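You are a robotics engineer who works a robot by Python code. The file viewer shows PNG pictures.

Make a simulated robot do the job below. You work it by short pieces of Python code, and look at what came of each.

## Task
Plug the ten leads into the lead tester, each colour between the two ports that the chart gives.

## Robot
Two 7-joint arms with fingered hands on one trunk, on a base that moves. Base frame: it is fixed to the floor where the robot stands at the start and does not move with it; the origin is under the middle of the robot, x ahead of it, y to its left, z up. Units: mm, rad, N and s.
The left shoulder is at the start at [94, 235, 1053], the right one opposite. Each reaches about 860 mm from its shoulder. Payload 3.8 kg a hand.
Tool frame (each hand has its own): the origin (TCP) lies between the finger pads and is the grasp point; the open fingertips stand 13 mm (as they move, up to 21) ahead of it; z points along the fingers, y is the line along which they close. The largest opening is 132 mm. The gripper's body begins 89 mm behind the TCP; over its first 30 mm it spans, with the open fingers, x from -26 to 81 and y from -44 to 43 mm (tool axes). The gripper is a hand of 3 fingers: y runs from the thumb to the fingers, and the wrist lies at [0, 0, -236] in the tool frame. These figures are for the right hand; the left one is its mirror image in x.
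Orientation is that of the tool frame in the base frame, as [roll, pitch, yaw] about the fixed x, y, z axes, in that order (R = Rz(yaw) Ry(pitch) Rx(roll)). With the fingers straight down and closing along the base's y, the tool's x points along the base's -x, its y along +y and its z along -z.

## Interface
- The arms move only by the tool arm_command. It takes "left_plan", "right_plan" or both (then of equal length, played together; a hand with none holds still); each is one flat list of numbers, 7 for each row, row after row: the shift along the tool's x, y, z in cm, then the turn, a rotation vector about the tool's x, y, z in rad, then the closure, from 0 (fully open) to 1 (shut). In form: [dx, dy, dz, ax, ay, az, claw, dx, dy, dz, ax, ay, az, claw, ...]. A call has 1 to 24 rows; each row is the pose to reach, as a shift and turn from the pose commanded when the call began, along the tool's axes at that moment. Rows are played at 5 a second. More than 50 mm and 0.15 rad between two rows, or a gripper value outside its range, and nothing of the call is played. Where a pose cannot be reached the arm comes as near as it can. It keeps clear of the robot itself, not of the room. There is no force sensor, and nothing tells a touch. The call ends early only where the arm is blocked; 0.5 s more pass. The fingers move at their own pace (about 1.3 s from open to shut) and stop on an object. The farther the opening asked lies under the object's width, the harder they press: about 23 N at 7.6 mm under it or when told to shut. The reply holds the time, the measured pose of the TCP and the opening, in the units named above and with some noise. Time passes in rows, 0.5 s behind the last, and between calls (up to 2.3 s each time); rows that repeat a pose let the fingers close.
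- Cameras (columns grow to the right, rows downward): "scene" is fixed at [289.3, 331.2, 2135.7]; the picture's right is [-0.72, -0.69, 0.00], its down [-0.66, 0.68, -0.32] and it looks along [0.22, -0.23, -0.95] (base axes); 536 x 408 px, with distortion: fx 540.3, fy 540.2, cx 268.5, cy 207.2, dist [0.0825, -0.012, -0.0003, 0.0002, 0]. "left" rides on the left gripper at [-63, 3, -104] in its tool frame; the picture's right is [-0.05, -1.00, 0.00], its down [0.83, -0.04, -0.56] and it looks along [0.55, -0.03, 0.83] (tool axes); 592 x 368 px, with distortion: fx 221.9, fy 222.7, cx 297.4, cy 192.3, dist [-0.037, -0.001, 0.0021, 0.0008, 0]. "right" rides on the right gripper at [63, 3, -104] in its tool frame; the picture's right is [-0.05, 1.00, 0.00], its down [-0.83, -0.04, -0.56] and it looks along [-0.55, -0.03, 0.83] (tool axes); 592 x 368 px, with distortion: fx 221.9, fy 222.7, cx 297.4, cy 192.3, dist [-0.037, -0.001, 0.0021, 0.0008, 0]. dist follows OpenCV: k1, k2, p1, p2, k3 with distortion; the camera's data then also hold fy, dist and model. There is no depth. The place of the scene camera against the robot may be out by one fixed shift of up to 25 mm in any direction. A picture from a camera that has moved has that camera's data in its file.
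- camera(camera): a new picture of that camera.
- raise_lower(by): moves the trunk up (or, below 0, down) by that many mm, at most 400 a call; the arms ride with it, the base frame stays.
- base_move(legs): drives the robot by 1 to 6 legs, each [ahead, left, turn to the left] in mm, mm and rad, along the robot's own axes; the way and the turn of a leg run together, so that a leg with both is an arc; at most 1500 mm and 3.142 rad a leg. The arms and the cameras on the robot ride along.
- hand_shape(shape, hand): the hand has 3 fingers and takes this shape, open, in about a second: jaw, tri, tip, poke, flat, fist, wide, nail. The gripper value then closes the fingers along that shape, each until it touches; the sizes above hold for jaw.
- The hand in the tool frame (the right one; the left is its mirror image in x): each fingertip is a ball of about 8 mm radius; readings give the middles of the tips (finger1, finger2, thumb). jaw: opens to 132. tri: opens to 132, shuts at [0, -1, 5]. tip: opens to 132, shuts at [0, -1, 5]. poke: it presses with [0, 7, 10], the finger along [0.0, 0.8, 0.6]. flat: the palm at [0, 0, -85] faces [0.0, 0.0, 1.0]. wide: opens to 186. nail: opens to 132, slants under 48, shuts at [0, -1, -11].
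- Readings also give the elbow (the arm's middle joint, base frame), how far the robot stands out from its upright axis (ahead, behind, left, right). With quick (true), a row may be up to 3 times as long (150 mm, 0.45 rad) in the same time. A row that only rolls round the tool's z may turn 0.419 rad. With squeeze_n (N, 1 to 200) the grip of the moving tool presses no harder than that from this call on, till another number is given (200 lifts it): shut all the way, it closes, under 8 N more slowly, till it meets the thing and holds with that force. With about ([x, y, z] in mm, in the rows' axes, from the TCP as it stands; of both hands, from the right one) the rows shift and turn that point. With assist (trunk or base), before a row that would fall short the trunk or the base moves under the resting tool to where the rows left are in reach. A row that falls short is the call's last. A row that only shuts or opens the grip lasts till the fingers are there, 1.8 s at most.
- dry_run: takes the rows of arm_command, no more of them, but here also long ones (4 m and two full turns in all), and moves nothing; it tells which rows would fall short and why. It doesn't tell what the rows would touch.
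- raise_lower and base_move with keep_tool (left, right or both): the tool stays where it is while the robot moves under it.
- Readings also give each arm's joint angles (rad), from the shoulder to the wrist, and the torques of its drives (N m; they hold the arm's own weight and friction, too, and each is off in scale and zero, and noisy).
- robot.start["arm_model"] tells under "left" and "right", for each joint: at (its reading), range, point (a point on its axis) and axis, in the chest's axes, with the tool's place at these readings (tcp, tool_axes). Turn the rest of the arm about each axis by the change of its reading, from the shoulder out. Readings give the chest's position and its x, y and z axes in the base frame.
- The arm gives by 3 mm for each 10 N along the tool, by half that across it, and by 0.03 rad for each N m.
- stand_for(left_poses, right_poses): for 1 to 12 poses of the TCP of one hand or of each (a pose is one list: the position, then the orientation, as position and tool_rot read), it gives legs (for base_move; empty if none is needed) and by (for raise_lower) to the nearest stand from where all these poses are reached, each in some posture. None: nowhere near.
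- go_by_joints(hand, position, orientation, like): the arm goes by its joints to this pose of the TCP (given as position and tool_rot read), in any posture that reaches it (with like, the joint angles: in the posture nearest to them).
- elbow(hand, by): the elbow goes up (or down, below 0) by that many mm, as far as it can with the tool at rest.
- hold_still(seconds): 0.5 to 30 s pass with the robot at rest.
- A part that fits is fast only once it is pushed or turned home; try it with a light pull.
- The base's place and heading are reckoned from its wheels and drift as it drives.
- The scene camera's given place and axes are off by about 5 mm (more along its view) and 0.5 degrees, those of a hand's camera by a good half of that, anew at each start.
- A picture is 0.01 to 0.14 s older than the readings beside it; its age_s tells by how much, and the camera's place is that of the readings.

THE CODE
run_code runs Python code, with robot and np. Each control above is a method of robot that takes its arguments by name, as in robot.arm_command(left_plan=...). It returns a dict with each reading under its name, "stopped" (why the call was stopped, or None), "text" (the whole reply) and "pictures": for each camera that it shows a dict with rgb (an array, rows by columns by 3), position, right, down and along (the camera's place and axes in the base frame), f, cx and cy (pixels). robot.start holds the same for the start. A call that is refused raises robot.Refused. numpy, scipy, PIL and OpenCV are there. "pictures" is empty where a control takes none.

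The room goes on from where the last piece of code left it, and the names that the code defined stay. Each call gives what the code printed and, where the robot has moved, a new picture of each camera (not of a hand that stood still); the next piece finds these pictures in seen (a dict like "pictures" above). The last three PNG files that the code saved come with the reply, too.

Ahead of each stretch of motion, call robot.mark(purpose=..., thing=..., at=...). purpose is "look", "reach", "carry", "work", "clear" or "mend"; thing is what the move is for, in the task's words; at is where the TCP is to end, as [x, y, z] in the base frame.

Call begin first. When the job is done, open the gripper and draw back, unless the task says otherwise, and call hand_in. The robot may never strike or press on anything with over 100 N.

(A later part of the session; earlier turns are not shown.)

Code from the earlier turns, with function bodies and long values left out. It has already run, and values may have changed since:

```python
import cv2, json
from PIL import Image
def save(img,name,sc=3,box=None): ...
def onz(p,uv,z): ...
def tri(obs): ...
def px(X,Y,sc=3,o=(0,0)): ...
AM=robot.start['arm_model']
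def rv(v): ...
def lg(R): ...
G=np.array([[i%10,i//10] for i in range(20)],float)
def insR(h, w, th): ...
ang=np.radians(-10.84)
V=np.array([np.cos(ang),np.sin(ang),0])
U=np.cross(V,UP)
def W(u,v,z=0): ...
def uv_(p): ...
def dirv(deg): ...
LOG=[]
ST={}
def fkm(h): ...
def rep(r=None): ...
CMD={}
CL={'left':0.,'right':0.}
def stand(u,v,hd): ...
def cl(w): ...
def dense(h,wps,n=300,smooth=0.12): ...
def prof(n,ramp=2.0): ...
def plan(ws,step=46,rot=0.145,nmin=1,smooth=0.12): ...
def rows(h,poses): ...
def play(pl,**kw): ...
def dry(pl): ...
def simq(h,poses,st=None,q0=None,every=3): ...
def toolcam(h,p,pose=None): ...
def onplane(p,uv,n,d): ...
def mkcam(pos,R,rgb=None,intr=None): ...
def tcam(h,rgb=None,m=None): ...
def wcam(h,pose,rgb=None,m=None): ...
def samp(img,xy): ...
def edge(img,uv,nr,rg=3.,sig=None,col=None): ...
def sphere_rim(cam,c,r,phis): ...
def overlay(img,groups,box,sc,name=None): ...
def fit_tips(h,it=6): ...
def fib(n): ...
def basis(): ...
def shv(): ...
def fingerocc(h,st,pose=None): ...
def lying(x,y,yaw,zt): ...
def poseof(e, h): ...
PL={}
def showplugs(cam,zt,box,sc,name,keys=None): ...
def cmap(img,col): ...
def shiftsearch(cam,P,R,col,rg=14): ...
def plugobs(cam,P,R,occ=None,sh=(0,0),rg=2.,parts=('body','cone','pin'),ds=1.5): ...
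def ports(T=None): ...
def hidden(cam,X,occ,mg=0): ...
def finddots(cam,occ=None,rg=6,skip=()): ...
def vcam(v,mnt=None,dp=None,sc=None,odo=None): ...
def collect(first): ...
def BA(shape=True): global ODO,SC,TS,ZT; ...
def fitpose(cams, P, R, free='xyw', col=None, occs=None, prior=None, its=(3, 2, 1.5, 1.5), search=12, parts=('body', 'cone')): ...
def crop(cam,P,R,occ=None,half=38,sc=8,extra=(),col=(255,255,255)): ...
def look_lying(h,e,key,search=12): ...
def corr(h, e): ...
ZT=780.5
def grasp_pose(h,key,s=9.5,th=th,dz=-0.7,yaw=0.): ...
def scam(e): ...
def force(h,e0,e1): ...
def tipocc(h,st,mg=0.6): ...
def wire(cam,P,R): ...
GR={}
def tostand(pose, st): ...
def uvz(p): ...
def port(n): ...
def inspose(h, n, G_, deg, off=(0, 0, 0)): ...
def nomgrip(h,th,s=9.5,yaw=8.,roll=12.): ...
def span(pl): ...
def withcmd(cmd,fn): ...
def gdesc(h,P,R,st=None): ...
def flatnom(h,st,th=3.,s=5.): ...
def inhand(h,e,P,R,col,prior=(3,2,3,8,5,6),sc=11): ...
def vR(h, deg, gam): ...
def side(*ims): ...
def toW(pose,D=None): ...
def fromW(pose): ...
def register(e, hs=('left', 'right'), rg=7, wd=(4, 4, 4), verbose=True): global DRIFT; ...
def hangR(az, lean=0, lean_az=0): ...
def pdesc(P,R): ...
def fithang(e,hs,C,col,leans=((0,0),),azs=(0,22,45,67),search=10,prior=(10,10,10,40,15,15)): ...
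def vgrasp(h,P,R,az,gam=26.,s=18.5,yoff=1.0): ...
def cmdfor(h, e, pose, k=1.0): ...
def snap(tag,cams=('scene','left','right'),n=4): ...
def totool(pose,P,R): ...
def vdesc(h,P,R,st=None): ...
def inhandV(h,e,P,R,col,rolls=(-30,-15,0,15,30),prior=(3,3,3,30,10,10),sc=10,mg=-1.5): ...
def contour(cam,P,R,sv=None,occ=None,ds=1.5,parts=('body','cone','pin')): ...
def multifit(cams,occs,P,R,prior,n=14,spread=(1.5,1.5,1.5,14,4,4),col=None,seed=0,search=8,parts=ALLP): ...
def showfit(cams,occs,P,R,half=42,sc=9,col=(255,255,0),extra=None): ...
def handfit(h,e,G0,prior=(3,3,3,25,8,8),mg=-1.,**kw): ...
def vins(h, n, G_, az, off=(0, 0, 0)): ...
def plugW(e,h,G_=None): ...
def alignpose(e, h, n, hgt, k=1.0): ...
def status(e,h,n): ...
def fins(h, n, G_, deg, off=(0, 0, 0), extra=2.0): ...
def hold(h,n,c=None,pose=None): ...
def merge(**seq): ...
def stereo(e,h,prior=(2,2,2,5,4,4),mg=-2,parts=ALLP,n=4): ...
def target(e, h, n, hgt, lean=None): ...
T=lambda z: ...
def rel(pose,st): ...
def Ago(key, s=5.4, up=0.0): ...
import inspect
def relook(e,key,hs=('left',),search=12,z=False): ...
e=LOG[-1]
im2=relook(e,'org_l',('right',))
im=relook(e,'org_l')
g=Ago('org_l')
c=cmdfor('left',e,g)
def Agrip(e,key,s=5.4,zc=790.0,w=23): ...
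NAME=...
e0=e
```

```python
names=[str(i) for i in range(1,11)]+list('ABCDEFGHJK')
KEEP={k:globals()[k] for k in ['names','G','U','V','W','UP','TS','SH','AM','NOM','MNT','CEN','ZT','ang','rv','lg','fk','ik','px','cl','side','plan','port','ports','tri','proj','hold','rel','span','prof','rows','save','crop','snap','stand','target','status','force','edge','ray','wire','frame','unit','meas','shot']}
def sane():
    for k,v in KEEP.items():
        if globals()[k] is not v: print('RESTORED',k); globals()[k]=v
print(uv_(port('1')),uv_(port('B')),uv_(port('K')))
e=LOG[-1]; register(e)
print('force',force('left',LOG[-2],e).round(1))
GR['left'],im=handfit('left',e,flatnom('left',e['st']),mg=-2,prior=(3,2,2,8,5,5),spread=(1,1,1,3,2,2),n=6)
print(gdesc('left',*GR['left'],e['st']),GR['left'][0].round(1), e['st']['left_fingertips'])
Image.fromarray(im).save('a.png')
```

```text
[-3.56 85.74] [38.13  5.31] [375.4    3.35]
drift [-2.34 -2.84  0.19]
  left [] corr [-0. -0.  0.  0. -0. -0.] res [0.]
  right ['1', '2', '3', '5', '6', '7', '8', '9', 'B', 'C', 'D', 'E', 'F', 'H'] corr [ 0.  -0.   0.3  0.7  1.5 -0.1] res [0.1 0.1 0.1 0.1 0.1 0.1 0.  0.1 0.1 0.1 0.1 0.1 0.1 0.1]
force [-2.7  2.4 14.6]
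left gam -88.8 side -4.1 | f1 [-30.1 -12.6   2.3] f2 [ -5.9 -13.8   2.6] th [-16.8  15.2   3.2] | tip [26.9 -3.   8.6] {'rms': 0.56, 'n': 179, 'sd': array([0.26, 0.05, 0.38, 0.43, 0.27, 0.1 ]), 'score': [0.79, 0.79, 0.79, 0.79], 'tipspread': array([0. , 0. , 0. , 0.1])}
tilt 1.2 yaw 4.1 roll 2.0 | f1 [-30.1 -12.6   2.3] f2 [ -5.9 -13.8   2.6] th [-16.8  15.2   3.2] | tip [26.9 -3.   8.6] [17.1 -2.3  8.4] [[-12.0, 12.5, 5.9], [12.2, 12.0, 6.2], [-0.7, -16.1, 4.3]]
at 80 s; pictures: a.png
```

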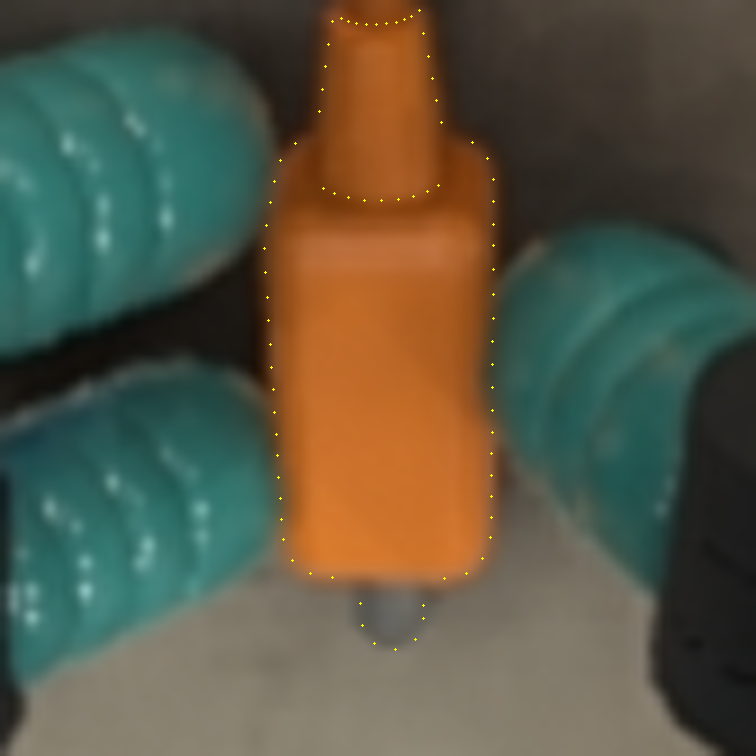

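```python
def Rmix(Ra,Rb,f): return rv(f*lg(Rb@Ra.T))@Ra
p0,R0c=CMD['left']; 
Rend=insR('left',dirv(-55),np.radians(8))
Rmid=insR('left',dirv(-80),np.radians(20))
wl=[(p0+[0,0,22],R0c),(W(65,-163,930),Rmix(R0c,Rmid,.4)),(W(80,-162,1085),Rmid),(W(62,-150,1140),Rmix(Rmid,Rend,.6)),(W(40,-118,1143),Rend)]
Rb=vR('right',55,26); hang=W(73,-95,853)
wr=[(hang+[0,0,28]+Rb@[75,0,-50],Rb,cl(36))]
pl=plan({'left':wl,'right':wr},step=40)
print(len(pl['left']),uvz(wr[0][0]))
ql=simq('left',pl['left']); qr=simq('right',pl['right'],every=8); dry(pl)
# later poses
Gv=(np.array([9.2,.5,19.9]),GR['right'][1])
Bh=vins('right','1',Gv,70,(0,0,20)); Ah=(port('1')-58*U+[0,0,1062-830]-30*V,insR('left',dirv(-75),np.radians(8)))
pl2=withcmd({'left':wl[-1],'right':wr[-1][:2]},lambda:plan({'left':[Ah],'right':[Bh]}))
ql=simq('left',pl2['left'],q0=ql); qr=simq('right',pl2['right'],q0=qr)
Af=fins('left','B',GR['left'],-20,(0,0,20),4)
pl3=withcmd({'left':Ah},lambda:plan({'left':[Af]})); simq('left',pl3['left'],q0=ql)
print(np.array(AM['left']['range']).round(2).tolist(),np.array(AM['right']['range']).round(2).tolist())
```

```text
15 [ 146.17 -146.24  893.06]
   left 0 [ 1.35  0.36 -1.19  1.74  1.07 -1.69  1.3 ] 0.000 [-239. -272. 1019.]
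   left 3 [ 1.31  0.48 -0.92  1.94  1.23 -1.61  1.33] 0.000 [-280. -284. 1027.]
   left 6 [ 1.19  0.55 -0.65  2.06  1.4  -1.42  1.31] 0.000 [-312. -312. 1008.]
   left 9 [ 1.05  0.53 -0.43  2.13  1.51 -1.21  1.29] 0.000 [-315. -340.  974.]
   left 12 [ 0.98  0.53 -0.32  2.3   1.19 -1.07  1.62] 0.000 [-318. -355.  960.]
   left 14 [ 0.95  0.51 -0.3   2.31  1.06 -1.04  1.69] 0.000 [-314. -362.  950.]
   right 0 [ 1.41  1.66 -1.18  2.28  1.51 -0.94 -1.24] 0.000 [ 563. -239. 1221.]
   right 8 [ 1.36  1.53 -1.21  2.46  1.21 -0.99 -0.89] 0.000 [ 545. -211. 1194.]
   right 14 [ 0.63  0.87 -0.35  2.51  0.97 -1.73 -1.09] 0.000 [ 489. -244.  959.]
dry 15 rows: every row is in reach
   left 0 [ 0.95  0.52 -0.3   2.28  1.11 -1.02  1.64] 0.000 [-317. -364.  950.]
   left 3 [ 0.98  0.56 -0.28  1.87  1.58 -0.96  1.08] 0.000 [-328. -359.  965.]
   left 6 [ 1.15  0.48 -0.24  1.27  1.89 -1.22  0.54] 0.000 [-301. -312.  997.]
   left 8 [ 1.24  0.45 -0.24  1.04  1.93 -1.32  0.4 ] 0.000 [-289. -294. 1017.]
   right 0 [ 0.65  0.86 -0.36  2.47  0.98 -1.72 -1.11] 0.000 [ 483. -238.  960.]
   right 3 [ 0.93  0.74 -0.47  1.98  1.06 -1.65 -1.4 ] 0.000 [ 415. -181.  978.]
   right 6 [ 1.25  0.54 -0.57  1.26  1.13 -1.58 -1.82] 0.000 [ 312. -132. 1026.]
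   right 8 [ 1.37  0.46 -0.59  0.98  1.15 -1.54 -1.98] 0.000 [ 273. -124. 1050.]
   left 0 [ 1.19  0.45 -0.24  1.12  1.91 -1.26  0.43] 0.000 [-292. -302. 1005.]
   left 3 [ 0.84  0.44 -0.39  1.64  1.45 -0.7   0.8 ] 0.000 [-295. -387.  916.]
   left 6 [ 0.47  0.06 -0.42  1.78  0.43 -0.48  1.22] 0.000 [-169. -479.  838.]
   left 8 [ 0.36 -0.11 -0.4   1.74  0.24 -0.4   1.19] 0.000 [-114. -507.  834.]
[[-1.15, 2.97], [-0.4, 2.57], [-2.57, 2.57], [0.03, 2.51], [-2.86, 2.86], [-2.01, 2.01], [-3.0, 3.0]] [[-1.15, 2.97], [-0.4, 2.57], [-2.57, 2.57], [0.03, 2.51], [-2.86, 2.86], [-2.01, 2.01], [-3.0, 3.0]]
at 80 s; pictures: scene
```

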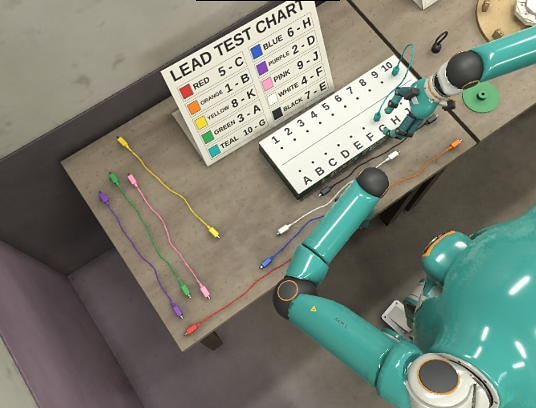

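```python
sane()
p0,R0c=CMD['left']
Rend=insR('left',dirv(-45),np.radians(8)); Rmid=insR('left',dirv(-80),np.radians(20))
wl=[(p0+[0,0,24],R0c),(W(62,-163,930),Rmix(R0c,Rmid,.4)),(W(72,-162,1085),Rmid),(W(55,-140,1143),Rmix(Rmid,Rend,.55)),(W(22,-86,1147),Rend)]
Rb=vR('right',55,26)
wr=[(W(130,-55,905),Rb,cl(36))]
pl=plan({'left':wl,'right':wr},step=38)
print(len(pl['left']))
ql=simq('left',pl['left']); qr=simq('right',pl['right'],every=8)
if dry(pl):
    robot.mark(purpose='carry',thing='orange lead',at=[float(x) for x in wl[-1][0]])
    r=play(pl); rep()
```

```text
16
   left 0 [ 1.35  0.36 -1.19  1.74  1.07 -1.69  1.29] 0.000 [-239. -272. 1019.]
   left 3 [ 1.31  0.49 -0.92  1.94  1.23 -1.61  1.32] 0.000 [-282. -284. 1028.]
   left 6 [ 1.18  0.57 -0.64  2.06  1.41 -1.42  1.3 ] 0.000 [-316. -315. 1008.]
   left 9 [ 1.04  0.55 -0.41  2.13  1.52 -1.21  1.29] 0.000 [-320. -343.  975.]
   left 12 [ 1.01  0.55 -0.33  2.3   1.16 -1.09  1.67] 0.000 [-323. -350.  969.]
   left 15 [ 0.97  0.5  -0.32  2.31  0.84 -1.08  1.83] 0.000 [-309. -355.  953.]
   right 0 [ 1.41  1.66 -1.18  2.28  1.52 -0.94 -1.25] 0.000 [ 562. -238. 1220.]
   right 8 [ 1.41  1.48 -1.21  2.26  1.35 -0.98 -1.07] 0.000 [ 532. -197. 1192.]
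   right 15 [ 1.41  1.34 -1.23  2.22  1.24 -1.02 -0.96] 0.000 [ 504. -171. 1169.]
dry 16 rows: every row is in reach
left rows 16 err [-0.3  0.2  0.8] [ 4. -0. -5.]
right rows 16 err [-0.6 -1.4  0.1] [-2. -5.  4.]
left uvz [  21.9  -86.3 1147.8] w 11.0 q [ 0.97  0.48 -0.31  2.31  0.85 -1.11  1.81] elb [-306. -352.  950.]
right uvz [131.5 -55.3 905.1] w 36.3 q [ 1.4   1.34 -1.22  2.23  1.23 -1.03 -0.96] elb [ 508. -169. 1166.]
base uv [  89. -539.] hd 15.1 chest [69.3, -101.0, 1155.8] out [492.0, 280.0, 403.0, 564.0]
at 84 s; pictures: scene, right, left
```

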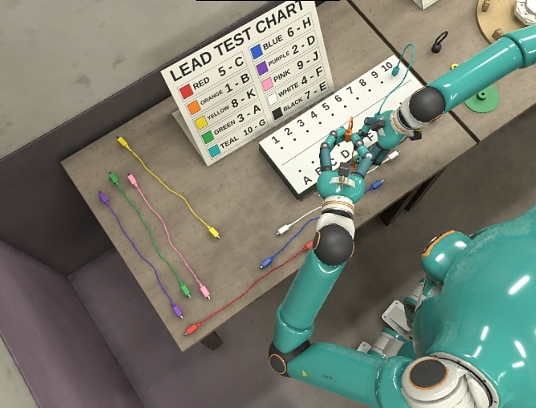

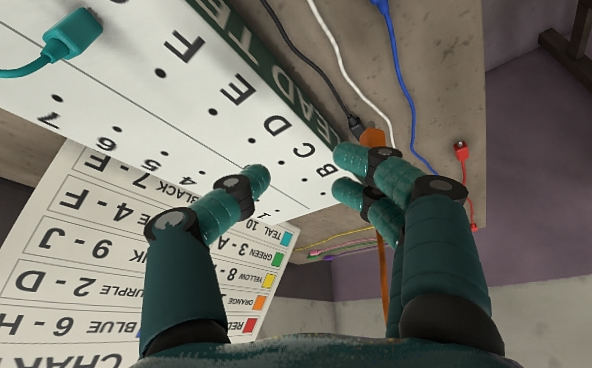

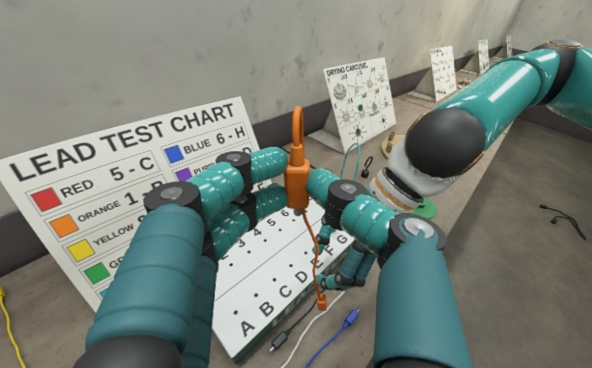

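```python
e=snap('org_hang'); register(e)
save(e['left']['rgb'],'l.png',6,(260,230,400,350)); save(e['right']['rgb'],'r.png',6,(290,90,430,230))
```

```text
drift [-2.01 -1.76 -1.07]
  left ['3', '4', '5', 'A', 'B', 'C', 'E'] corr [-0.   0.2  0.3 -0.1 -0.2 -1.1] res [0.  0.1 0.1 0.1 0.1 0.1 0.1]
  right ['1', '4', '5', '6', '7', 'A', 'B', 'C', 'D', 'E', 'F'] corr [ 0.1 -0.1 -0.1  0.7  2.8  0.4] res [0.1 0.1 0.1 0.1 0.1 0.1 0.  0.  0.1 0.  0.1]
at 87 s; pictures: l.png, r.png
```

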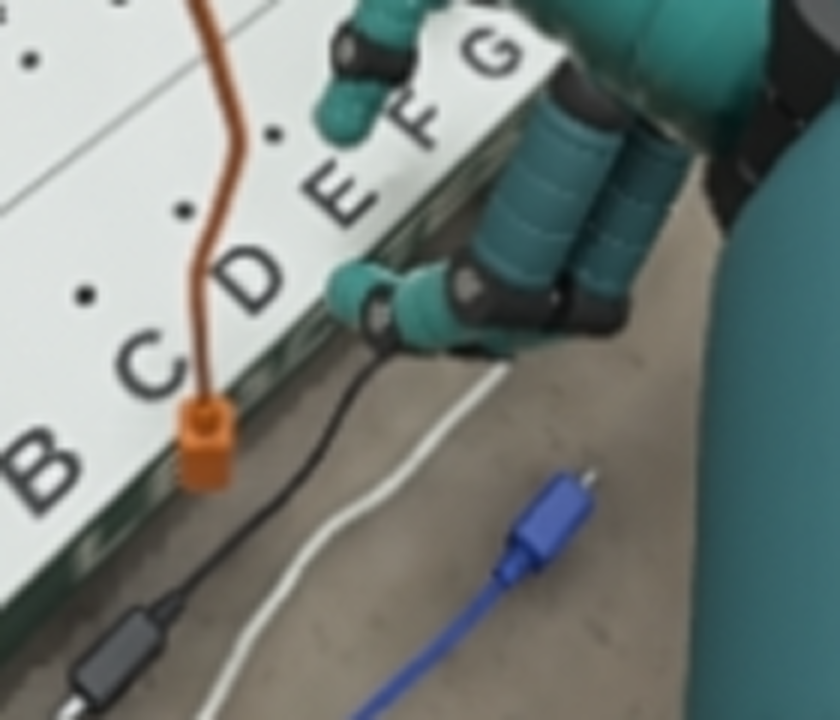

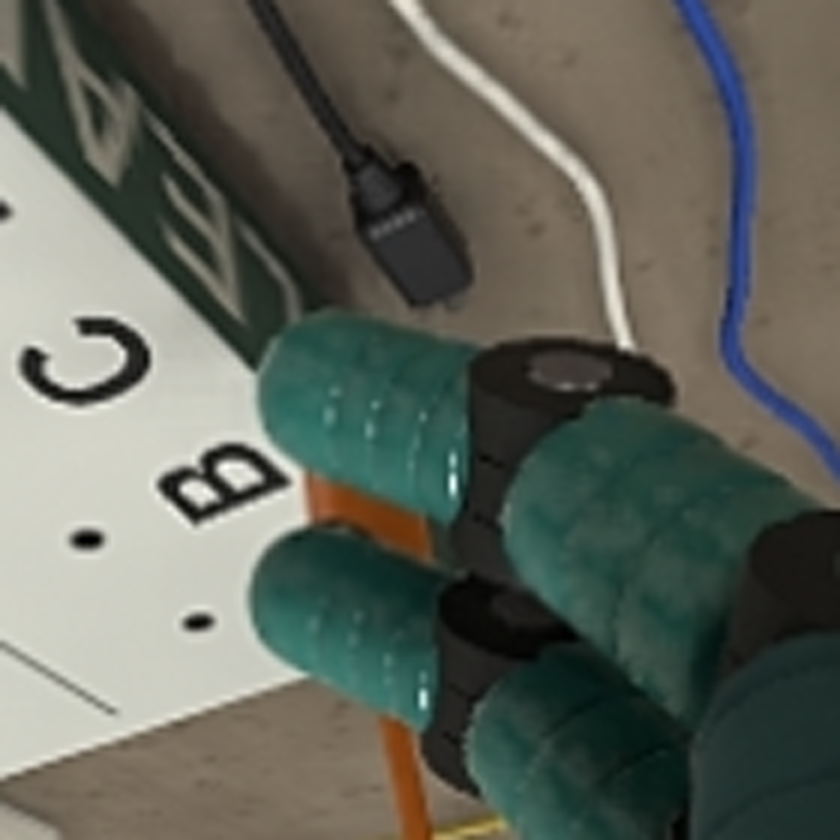

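```python
C,res=tri([(e['cam']['left'],px(207,452,6,(260,230))),(e['cam']['right'],px(365,490,6,(290,90)))]); print(uvz(C),res)
P,R,im=fithang(e,('left',),C,'org',azs=(30,45,60),prior=(3,3,3,30,6,6),search=4)
Image.fromarray(im).save('a.png')
HG=(P,R)
pc,Rc=vgrasp('right',P,R,50); print(uvz(pc))
```

```text
[ 65.12 -62.66 863.86] [array([-0.1, -0.1]), array([ 0.2, -0.1])]
face [ 65.8 -61.7 850.8] lean 1.4 to 171, face az 40.6 {'rms': 0.46, 'n': 41, 'sd': array([2.71, 1.16, 0.19, 1.78, 0.57, 1.15])}
[ 67.96 -61.95 873.34]
at 87 s; pictures: a.png
```

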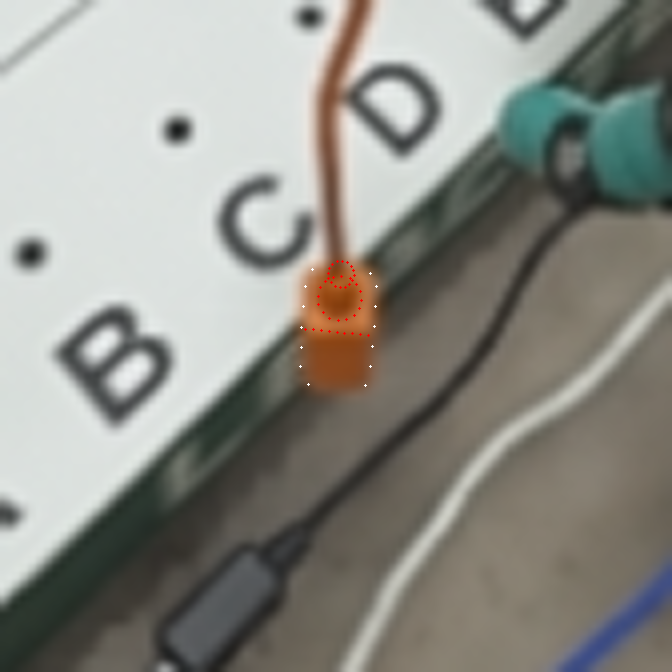

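```python
pc,Rc=cmdfor('right',e,vgrasp('right',*HG,50))
pre=(pc+Rc@[40,0,-22],Rc,cl(34))
pl=plan({'right':[pre]},step=30,nmin=3); simq('right',pl['right'],every=2)
if dry(pl):
    robot.mark(purpose='reach',thing='orange lead, free plug',at=[float(x) for x in pc])
    r=play(pl); rep()
    e=snap('org_B_pre'); register(e)
    P,R,im=fithang(e,('right','left'),HG[0]-14*HG[1][:,0],'org',azs=(30,41,52)); HG=(P,R)
    Image.fromarray(im).save('a.png')
```

```text
right 0 [ 1.39  1.31 -1.22  2.25  1.19 -1.05 -0.88] 0.000 [ 500. -166. 1163.]
   right 2 [ 1.38  1.16 -1.25  2.31  1.   -1.22 -0.48] 0.000 [ 465. -145. 1134.]
   right 3 [ 1.38  1.14 -1.25  2.32  0.97 -1.24 -0.43] 0.000 [ 458. -142. 1129.]
dry 4 rows: every row is in reach
right rows 4 err [-1.1  2.  -2. ] [-0.  0.  4.]
left uvz [  21.8  -86.8 1147.5] w 11.1 q [ 0.97  0.48 -0.31  2.31  0.85 -1.11  1.81] elb [-306. -352.  950.]
right uvz [ 93.2 -96.2 874.4] w 34.6 q [ 1.37  1.13 -1.24  2.32  0.97 -1.25 -0.43] elb [ 457. -140. 1125.]
base uv [  89. -538.] hd 15.1 chest [69.4, -100.9, 1155.8] out [483.0, 280.0, 404.0, 524.0]
drift [-2.09 -2.77 -1.94]
  left ['2', '3', '4', '5', 'A', 'B', 'C', 'E', 'F'] corr [ 0.1  0.5  0.6  0.1 -0.8 -0.2] res [0.  0.  0.  0.1 0.1 0.1 0.1 0.1 0.1]
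  right ['1', '2', '5', '6', '7', 'B', 'E', 'F'] corr [-0.1 -0.5  0.6 -0.1  0.8 -0.4] res [0.1 0.1 0.1 0.  0.1 0.1 0.  0. ]
face [ 58.7 -59.4 852. ] lean 1.9 to 135, face az 45.6 {'rms': 0.53, 'n': 140, 'sd': array([0.21, 0.06, 0.19, 0.48, 0.65, 0.18])}
at 88 s; pictures: scene, right, a.png
```

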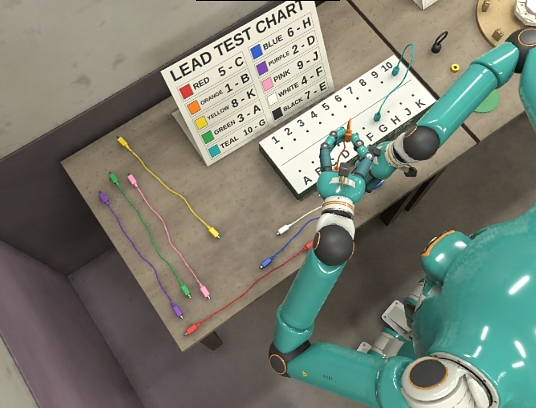

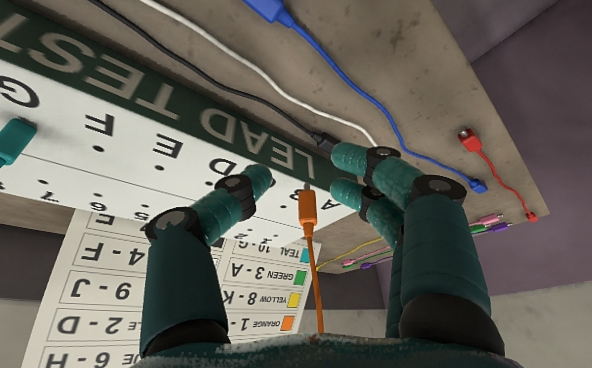

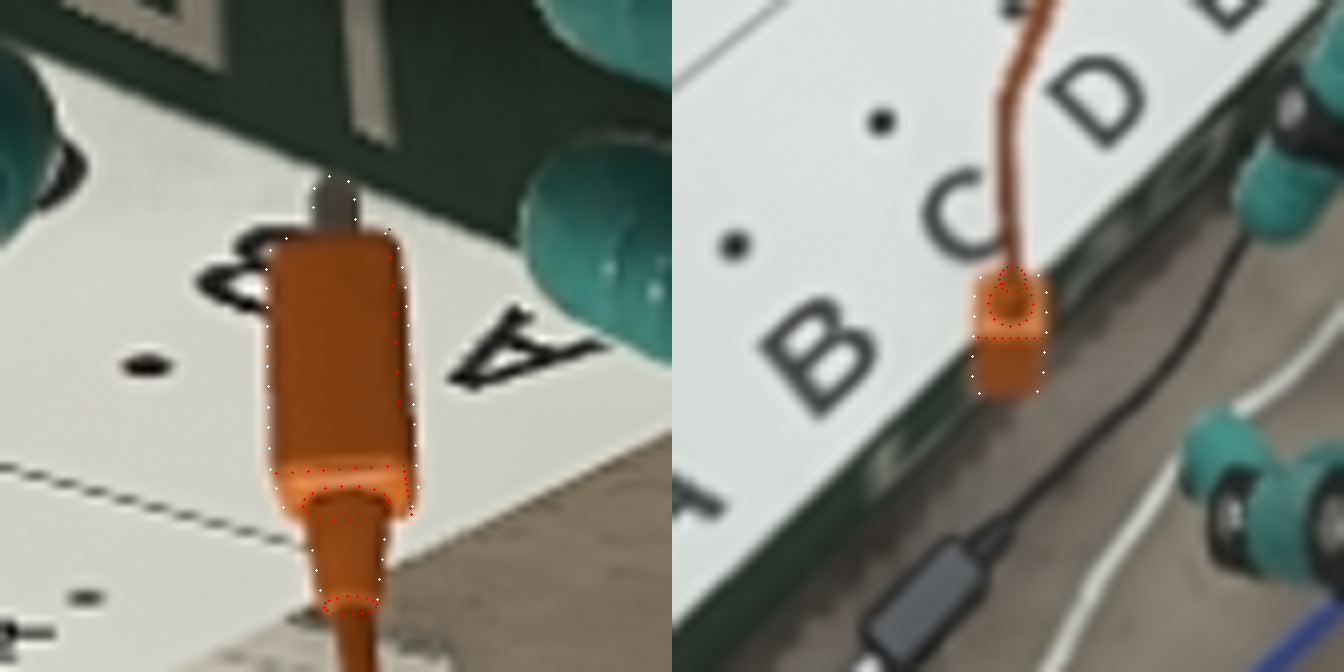

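```python
e=snap('org_B_pre2'); register(e,verbose=False)
P,R,im=fithang(e,('right','left'),HG[0]-14*HG[1][:,0],'org',azs=(35,45,55)); HG=(P,R)
Image.fromarray(im).save('a.png')
r=robot.camera(camera='right'); print(r['text'][:300], r['pictures']['right'].get('age_s'))
```

```text
face [ 58.8 -59.5 852. ] lean 1.9 to 144, face az 45.5 {'rms': 0.52, 'n': 140, 'sd': array([0.22, 0.06, 0.23, 0.48, 0.66, 0.17])}
taken 0.1
at 88 s; pictures: a.png
```

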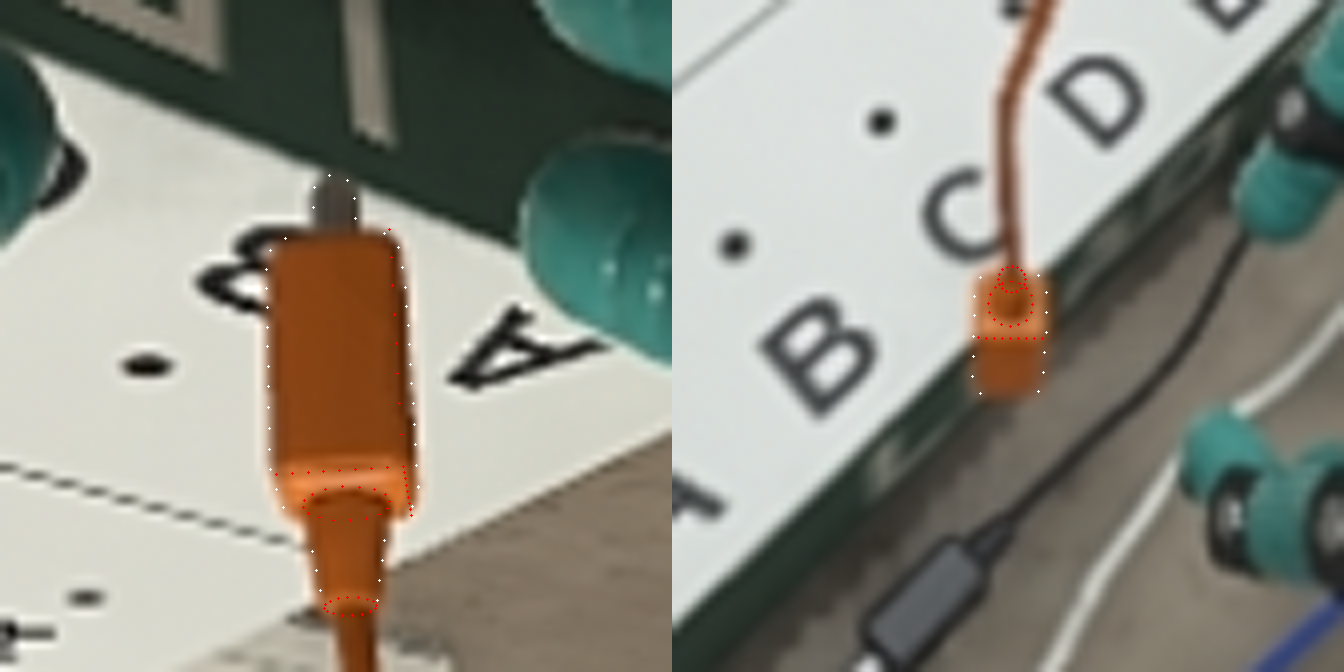

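```python
def Bgrip(e,HG,thing,az=50,s=18.5,shut=True):
    pc,Rc=cmdfor('right',e,vgrasp('right',*HG,az,s=s))
    pl=plan({'right':[(pc+Rc@[14,0,-8],Rc,cl(30)),(pc,Rc,cl(22))]},step=22,nmin=3)
    if shut: pl['right']+=[(pc,Rc,cl(22)),(pc,Rc,1.0)]
    robot.mark(purpose='reach',thing=thing,at=[float(x) for x in pc])
    return play(pl,squeeze_n=15)
r=Bgrip(e,HG,'orange lead, free plug'); rep()
e=snap('org_B_grip'); register(e,verbose=False)
GV0=(GR['right'][0].copy(),GR['right'][1].copy())
GR['right'],im=handfit('right',e,GV0,mg=-3); print(e['st']['right_fingertips'])
Image.fromarray(im).save('a.png')
```

```text
right rows 6 err [-2.3  2.  -1.7] [ 1.  4. -2.]
left uvz [  21.9  -86.8 1147.3] w 11.1 q [ 0.97  0.48 -0.31  2.31  0.85 -1.11  1.81] elb [-307. -353.  950.]
right uvz [ 58.2 -59.4 873.8] w 8.5 q [ 1.42  1.05 -1.26  2.13  1.04 -1.16 -0.61] elb [ 435. -130. 1125.]
base uv [  89. -538.] hd 15.1 chest [69.1, -101.0, 1156.2] out [495.0, 280.0, 404.0, 503.0]
right gam 17.0 side -2.5 | f1 [-10.    9.   -2.7] f2 [-15.8   1.7  20. ] th [-13.1 -16.5   0.1] | tip [12.4  2.6 24.7] {'rms': 0.76, 'n': 136, 'sd': array([0.7 , 0.2 , 0.63, 0.86, 0.33, 0.15]), 'score': [0.4, 0.39, 0.38, 0.36], 'tipspread': array([0. , 5.1, 7.9, 2. ])}
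[[12.2, 10.8, 4.4], [-12.2, 12.6, 5.9], [-0.4, -11.7, 4.0]]
at 91 s; pictures: scene, right, a.png
```

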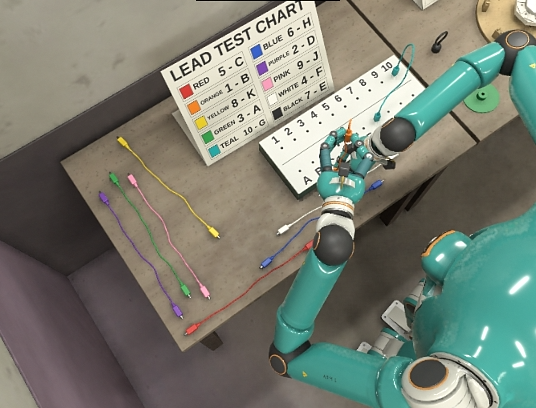

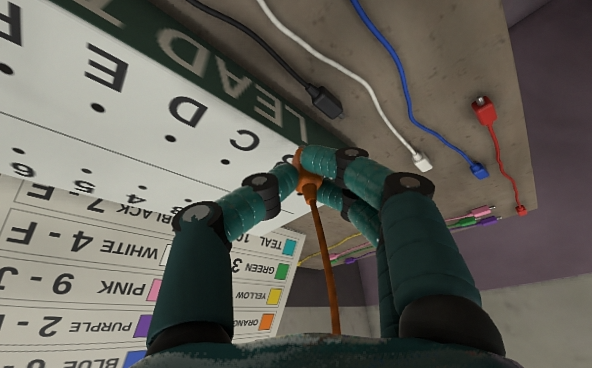

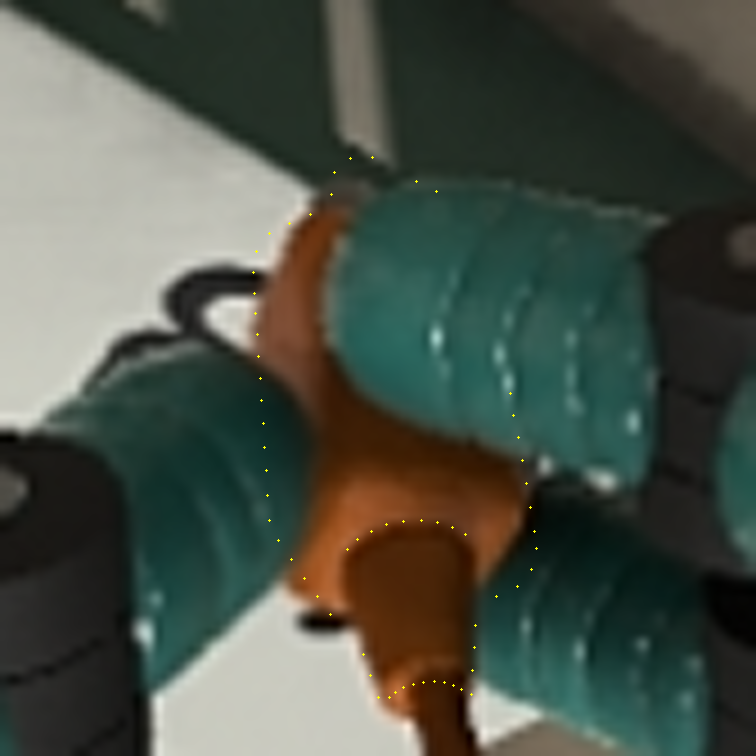

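```python
G0=totool(e['W']['right'],*HG); print(vdesc('right',*G0))
ims=[]
for rl in (-35,-20,20,35):
    Gs=(G0[0],G0[1]@rv([np.radians(rl),0,0]))
    Gn,im=handfit('right',e,Gs,mg=-2,prior=(3,3,3,15,8,8),spread=(1.5,1.5,1.5,8,5,5),n=16); ims.append(cv2.resize(im,None,fx=.6,fy=.6,interpolation=cv2.INTER_AREA)); globals()['Gc%d'%len(ims)]=Gn
Image.fromarray(side(*ims)).save('a.png')
save(e['right']['rgb'],'r.png',10,(265,125,355,225)); save(e['left']['rgb'],'l.png',10,(280,265,360,335))
```

```text
gam 26.0 side -0.2 | f1 [-13.7  10.5 -10.9] f2 [-23.   12.2  11.7] th [-19.5 -12.1   0.1] | tip [12.6  0.3 30.3]
right gam 17.7 side -9.7 | f1 [-11.9  11.5  -2.8] f2 [-18.2   5.4  20.1] th [-12.3 -13.8   1.9] | tip [12.4 -2.9 25. ] {'rms': 0.69, 'n': 131, 'sd': array([0.64, 0.11, 0.63, 0.68, 0.35, 0.17]), 'score': [0.41, 0.38, 0.37, 0.36], 'tipspread': array([0. , 7.8, 6.4, 7. ])}
right gam 25.2 side -10.7 | f1 [-10.8  11.1  -0.1] f2 [-20.    5.5  22. ] th [-12.2 -14.2   5. ] | tip [17.4 -3.5 22.1] {'rms': 0.6, 'n': 152, 'sd': array([0.44, 0.08, 0.57, 0.58, 0.42, 0.15]), 'score': [0.39, 0.37, 0.36, 0.33], 'tipspread': array([0. , 1.1, 8.6, 3.4])}
right gam 19.0 side -3.1 | f1 [-13.5   3.2 -11.6] f2 [-20.1  13.7   9.6] th [-16.8 -13.2   8.1] | tip [10.7  2.2 29.1] {'rms': 0.71, 'n': 120, 'sd': array([0.68, 0.3 , 0.65, 0.92, 0.34, 0.22]), 'score': [0.52, 0.51, 0.42, 0.4], 'tipspread': array([0. , 2.3, 3.5, 7.8])}
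right gam 17.8 side -3.5 | f1 [-13.8   3.1 -11.9] f2 [-19.9  13.6   9.4] th [-16.7 -13.3   7.8] | tip [ 9.9  1.9 29.4] {'rms': 0.73, 'n': 115, 'sd': array([0.7 , 0.32, 0.66, 0.9 , 0.38, 0.21]), 'score': [0.52, 0.48, 0.41, 0.39], 'tipspread': array([0. , 2.5, 4. , 6.6])}
at 91 s; pictures: a.png, r.png, l.png
```

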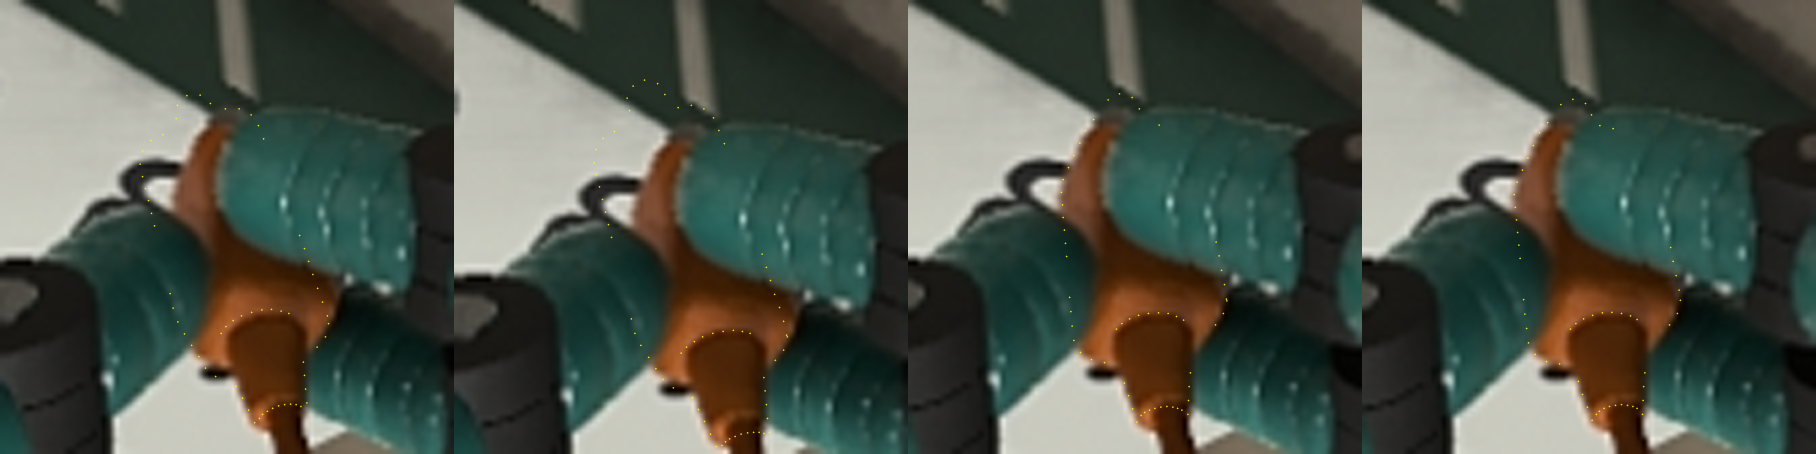

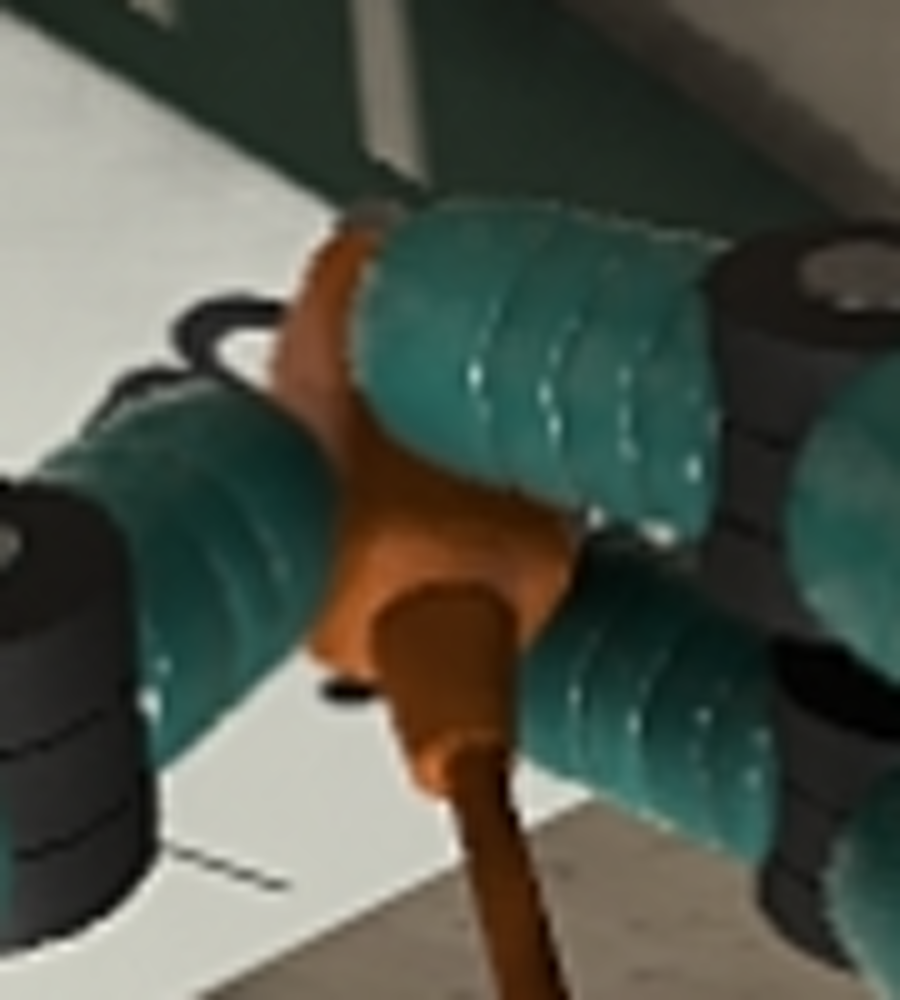

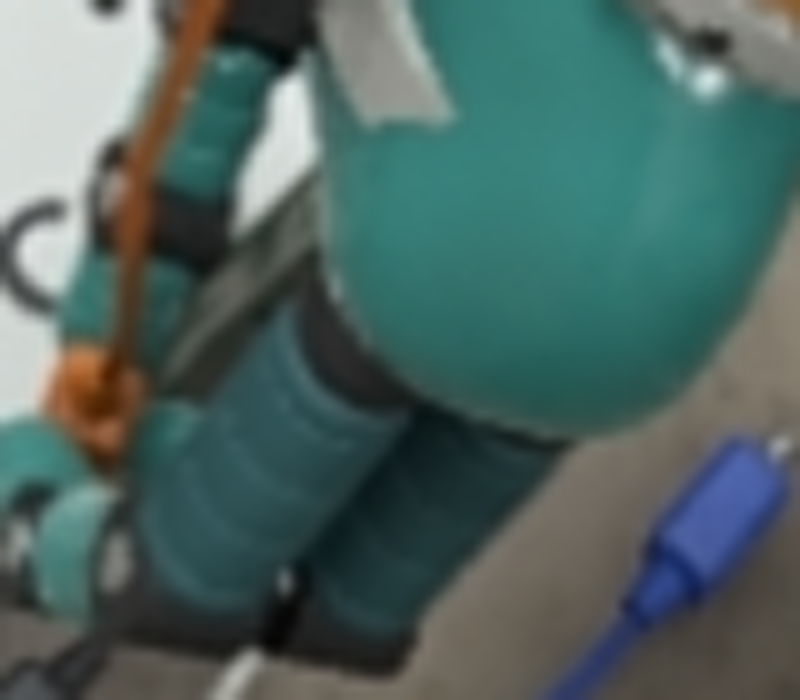

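```python
GR['right']=Gc3
def Bcarry(e,n,az=70,Adeg=-40,Aoff=None,Az=1062,hov=17,mid=14,doit=True,thing=''):
    Bh=cmdfor('right',e,vins('right',n,GR['right'],az,(0,0,hov)))
    Aoff=-60*dirv(Adeg-10) if Aoff is None else Aoff
    pa=port(n)+Aoff; pa[2]=Az; Ah=fromW((pa,insR('left',dirv(Adeg),np.radians(8))))
    p0,R0_=CMD['right']; pm=p0*.45+Bh[0]*.55; pm[2]=max(p0[2],Bh[0][2])+mid
    pl=plan({'left':[Ah],'right':[(pm,Rmix(R0_,Bh[1],.55)),Bh]},step=36)
    print('span',span(pl)); simq('left',pl['left'],every=4); simq('right',pl['right'],every=4)
    if dry(pl) and doit:
        robot.mark(purpose='carry',thing=thing,at=[float(x) for x in Bh[0]])
        play(pl); rep()
    return pl
pl=Bcarry(e,'1',thing='orange lead to port 1')
e=snap('org_B_hover'); register(e)
GR['right'],im=handfit('right',e,GR['right'],mg=-2,prior=(3,3,3,12,6,6),spread=(1.2,1.2,1.2,6,4,4),n=16); status(e,'right','1')
Image.fromarray(im).save('a.png')
```

```text
span [272. 258. 239. 222. 213. 207. 204. 202.]
   left 0 [ 0.95  0.48 -0.31  2.29  0.85 -1.09  1.8 ] 0.000 [-305. -356.  948.]
   left 4 [ 0.91  0.51 -0.32  1.98  0.97 -0.84  1.52] 0.000 [-315. -370.  943.]
   left 7 [ 0.93  0.51 -0.34  1.81  1.06 -0.74  1.37] 0.000 [-315. -366.  947.]
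   right 0 [ 1.43  1.05 -1.26  2.1   1.08 -1.14 -0.67] 0.000 [ 432. -129. 1129.]
   right 4 [ 1.55  0.86 -1.27  1.51  1.48 -1.1  -1.43] 0.000 [ 365. -108. 1135.]
   right 7 [ 1.58  0.68 -1.25  1.1   1.61 -1.16 -1.83] 0.000 [ 307. -104. 1124.]
dry 8 rows: every row is in reach
left rows 8 err [ 0.1 -1.2 -0.7] [ 4.  1. -1.]
right rows 8 err [-2.4  2.1  0.7] [ 5. -3. -0.]
left uvz [ -50.8   48.2 1061.3] w 11.1 q [ 0.93  0.5  -0.33  1.81  1.06 -0.75  1.36] elb [-314. -366.  944.]
right uvz [ -6.1  89.8 869.4] w 7.2 q [ 1.57  0.68 -1.21  1.12  1.58 -1.18 -1.82] elb [ 309. -105. 1119.]
base uv [  89. -539.] hd 15.1 chest [69.1, -101.0, 1156.2] out [678.0, 280.0, 417.0, 392.0]
drift [-1.07 -2.11 -2.49]
  left ['8', '9', 'A', 'B', 'J', 'K'] corr [-0.  -0.2  0.3 -1.3  0.2 -0.5] res [0.  0.1 0.  0.1 0.  0. ]
  right ['1', '2', 'A'] corr [ 0.   0.2 -0.5  0.1 -0.6  0.2] res [0.2 0.1 0.1]
right gam 14.6 side -4.3 | f1 [-16.9  -2.1 -12.8] f2 [-21.3  13.4   7.2] th [-19.2 -13.1   4.3] | tip [ 6.6  1.4 32.4] {'rms': 0.54, 'n': 91, 'sd': array([0.79, 0.33, 0.71, 0.78, 0.29, 0.23]), 'score': [0.74, 0.74, 0.74, 0.74], 'tipspread': array([0. , 0.2, 0.2, 0.1])}
port 1 face u,v,z [-5.2  1.8 17. ] tip [-5.9  2.3  7.2] lean 4.8
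at 93 s; pictures: scene, right, left, a.png
```

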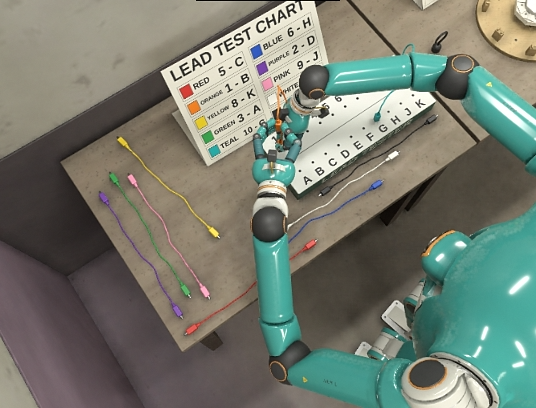

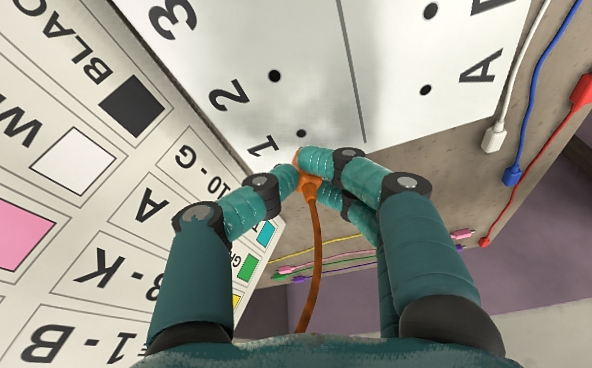

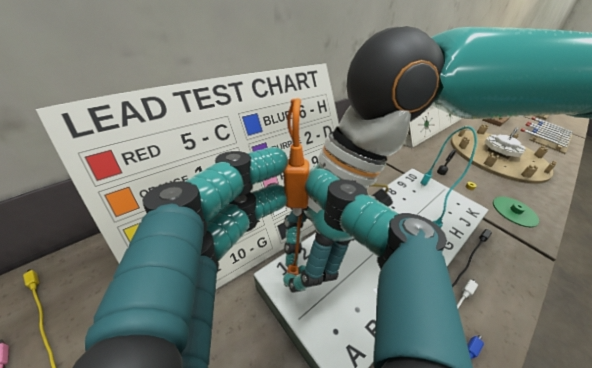

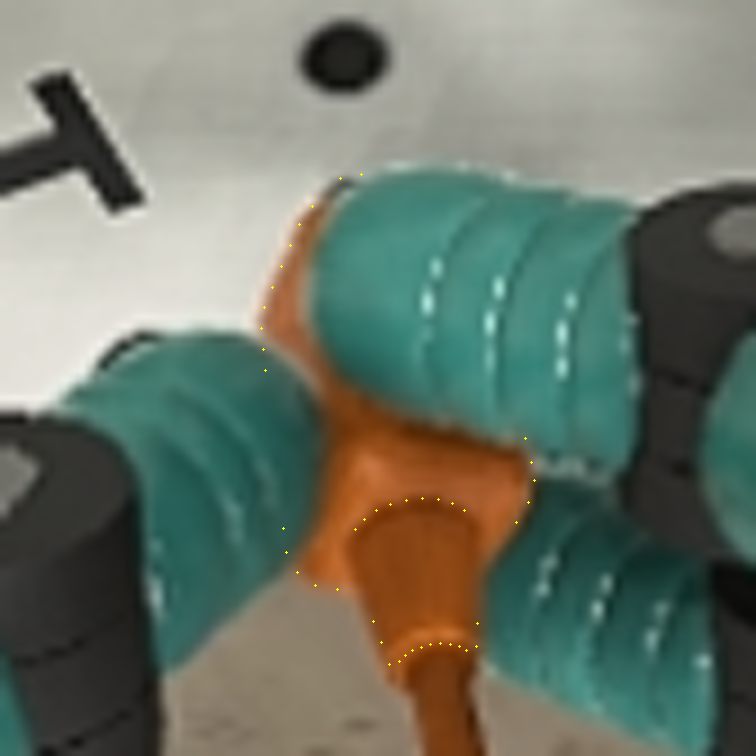

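```python
Gsave=GR['right']
a,b=stereo(e,'right'); status(e,'right','1'); print(vdesc('right',*GR['right'],e['st']), e['st']['right_fingertips'])
Image.fromarray(side(a,b)).save('a.png')
```

```text
{'rms': 0.58, 'n': 108, 'sd': array([0.2 , 0.1 , 0.19, 0.87, 0.19, 0.14]), 'score': [0.71, 0.71, 0.7, 0.7], 'tipspread': array([0. , 0. , 0.1, 0.1])}
port 1 face u,v,z [-6.2  2.3 15.9] tip [-6.8  2.8  6.2] lean 4.6
gam 15.0 side -4.6 | f1 [-18.   -2.5 -13.8] f2 [-22.6  12.9   6.2] th [-20.3 -13.6   3.2] | tip [ 5.9  1.2 33.7] [[12.1, 6.3, 3.6], [-12.5, 13.3, 6.0], [0.0, -10.2, 3.1]]
at 93 s; pictures: a.png
```

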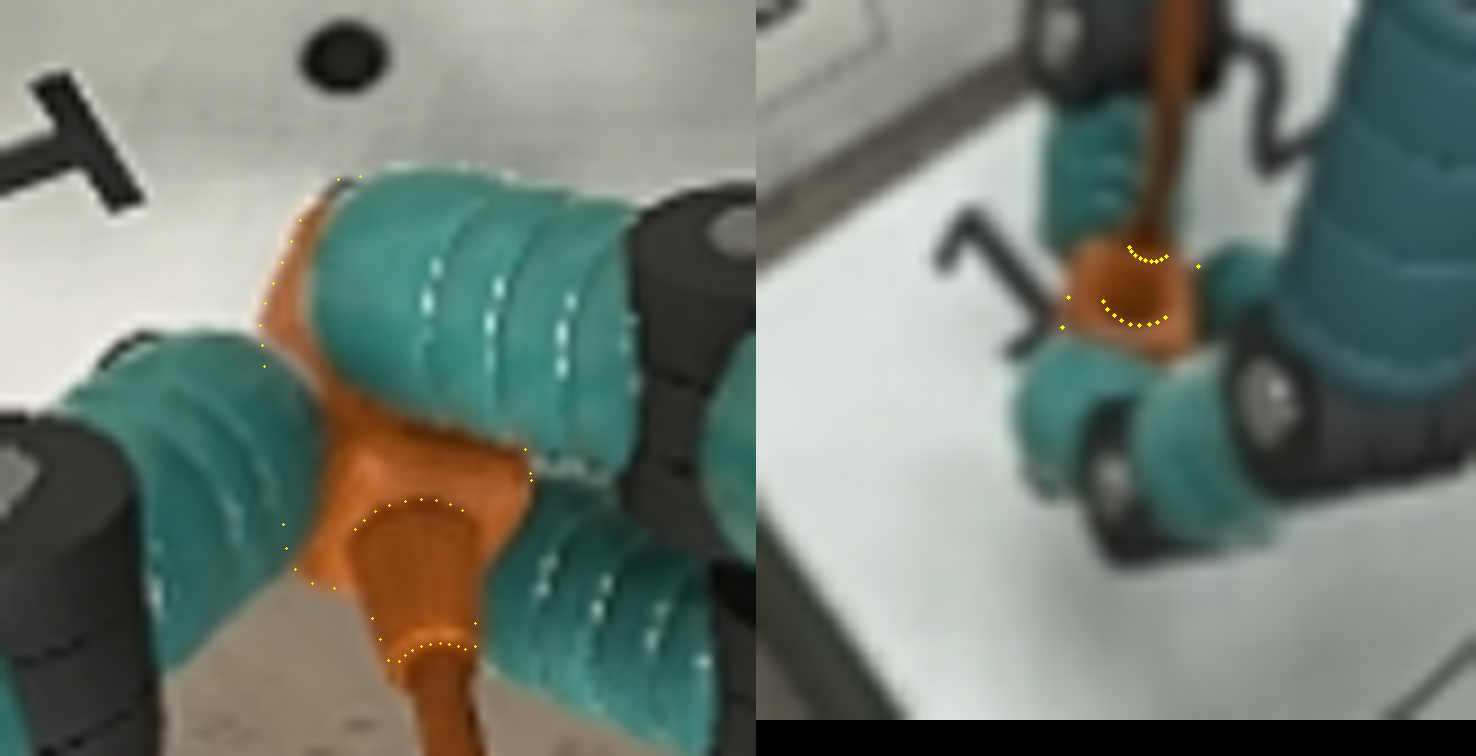

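```python
def go1(h,pose,n=3,c=None,step=25):
    w=(pose[0],pose[1]) if c is None else (pose[0],pose[1],c)
    return play(plan({h:[w]},step=step,nmin=n))
robot.mark(purpose='carry',thing='orange plug into port 1',at=[float(x) for x in alignpose(e,'right','1',0)[0]])
go1('right',alignpose(e,'right','1',12.0),2)
e=snap('org_B_al',('left','right')); register(e)
GR['right'],im=handfit('right',e,GR['right'],mg=-2,prior=(2,2,2,8,4,4),spread=(.8,.8,.8,4,2,2),n=6); status(e,'right','1')
a,b=stereo(e,'right'); status(e,'right','1')
Image.fromarray(side(a,b)).save('a.png')
```

```text
right rows 2 err [-1.7  0.4  0.7] [ 0. -0.  3.]
drift [-0.76 -1.79 -2.53]
  left ['8', '9', 'A', 'B', 'J', 'K'] corr [-0.2 -0.4  0.3 -1.3  0.3 -0. ] res [0.1 0.  0.  0.1 0.  0.1]
  right ['2', 'A', 'B'] corr [ 0.3  0.5 -0.   0.6 -0.2 -0.2] res [0.  0.1 0.1]
right gam 14.7 side -2.9 | f1 [-16.7  -2.1 -12.4] f2 [-21.   13.6   7.5] th [-19.4 -13.    4.7] | tip [ 7.   2.1 32.2] {'rms': 0.58, 'n': 91, 'sd': array([0.77, 0.31, 0.68, 0.8 , 0.28, 0.23]), 'score': [0.69, 0.68, 0.67, 0.67], 'tipspread': array([0. , 2. , 1.7, 1.7])}
port 1 face u,v,z [ 2.4 -0.6 12.7] tip [ 2.3 -0.9  2.9] lean 1.7
{'rms': 0.68, 'n': 111, 'sd': array([0.23, 0.1 , 0.23, 0.96, 0.21, 0.15]), 'score': [0.62, 0.61, 0.61, 0.61], 'tipspread': array([0. , 0.1, 0.1, 0.1])}
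port 1 face u,v,z [ 2.3 -0.9 11.2] tip [ 2.6 -1.3  1.4] lean 3.6
at 93 s; pictures: scene, right, a.png
```

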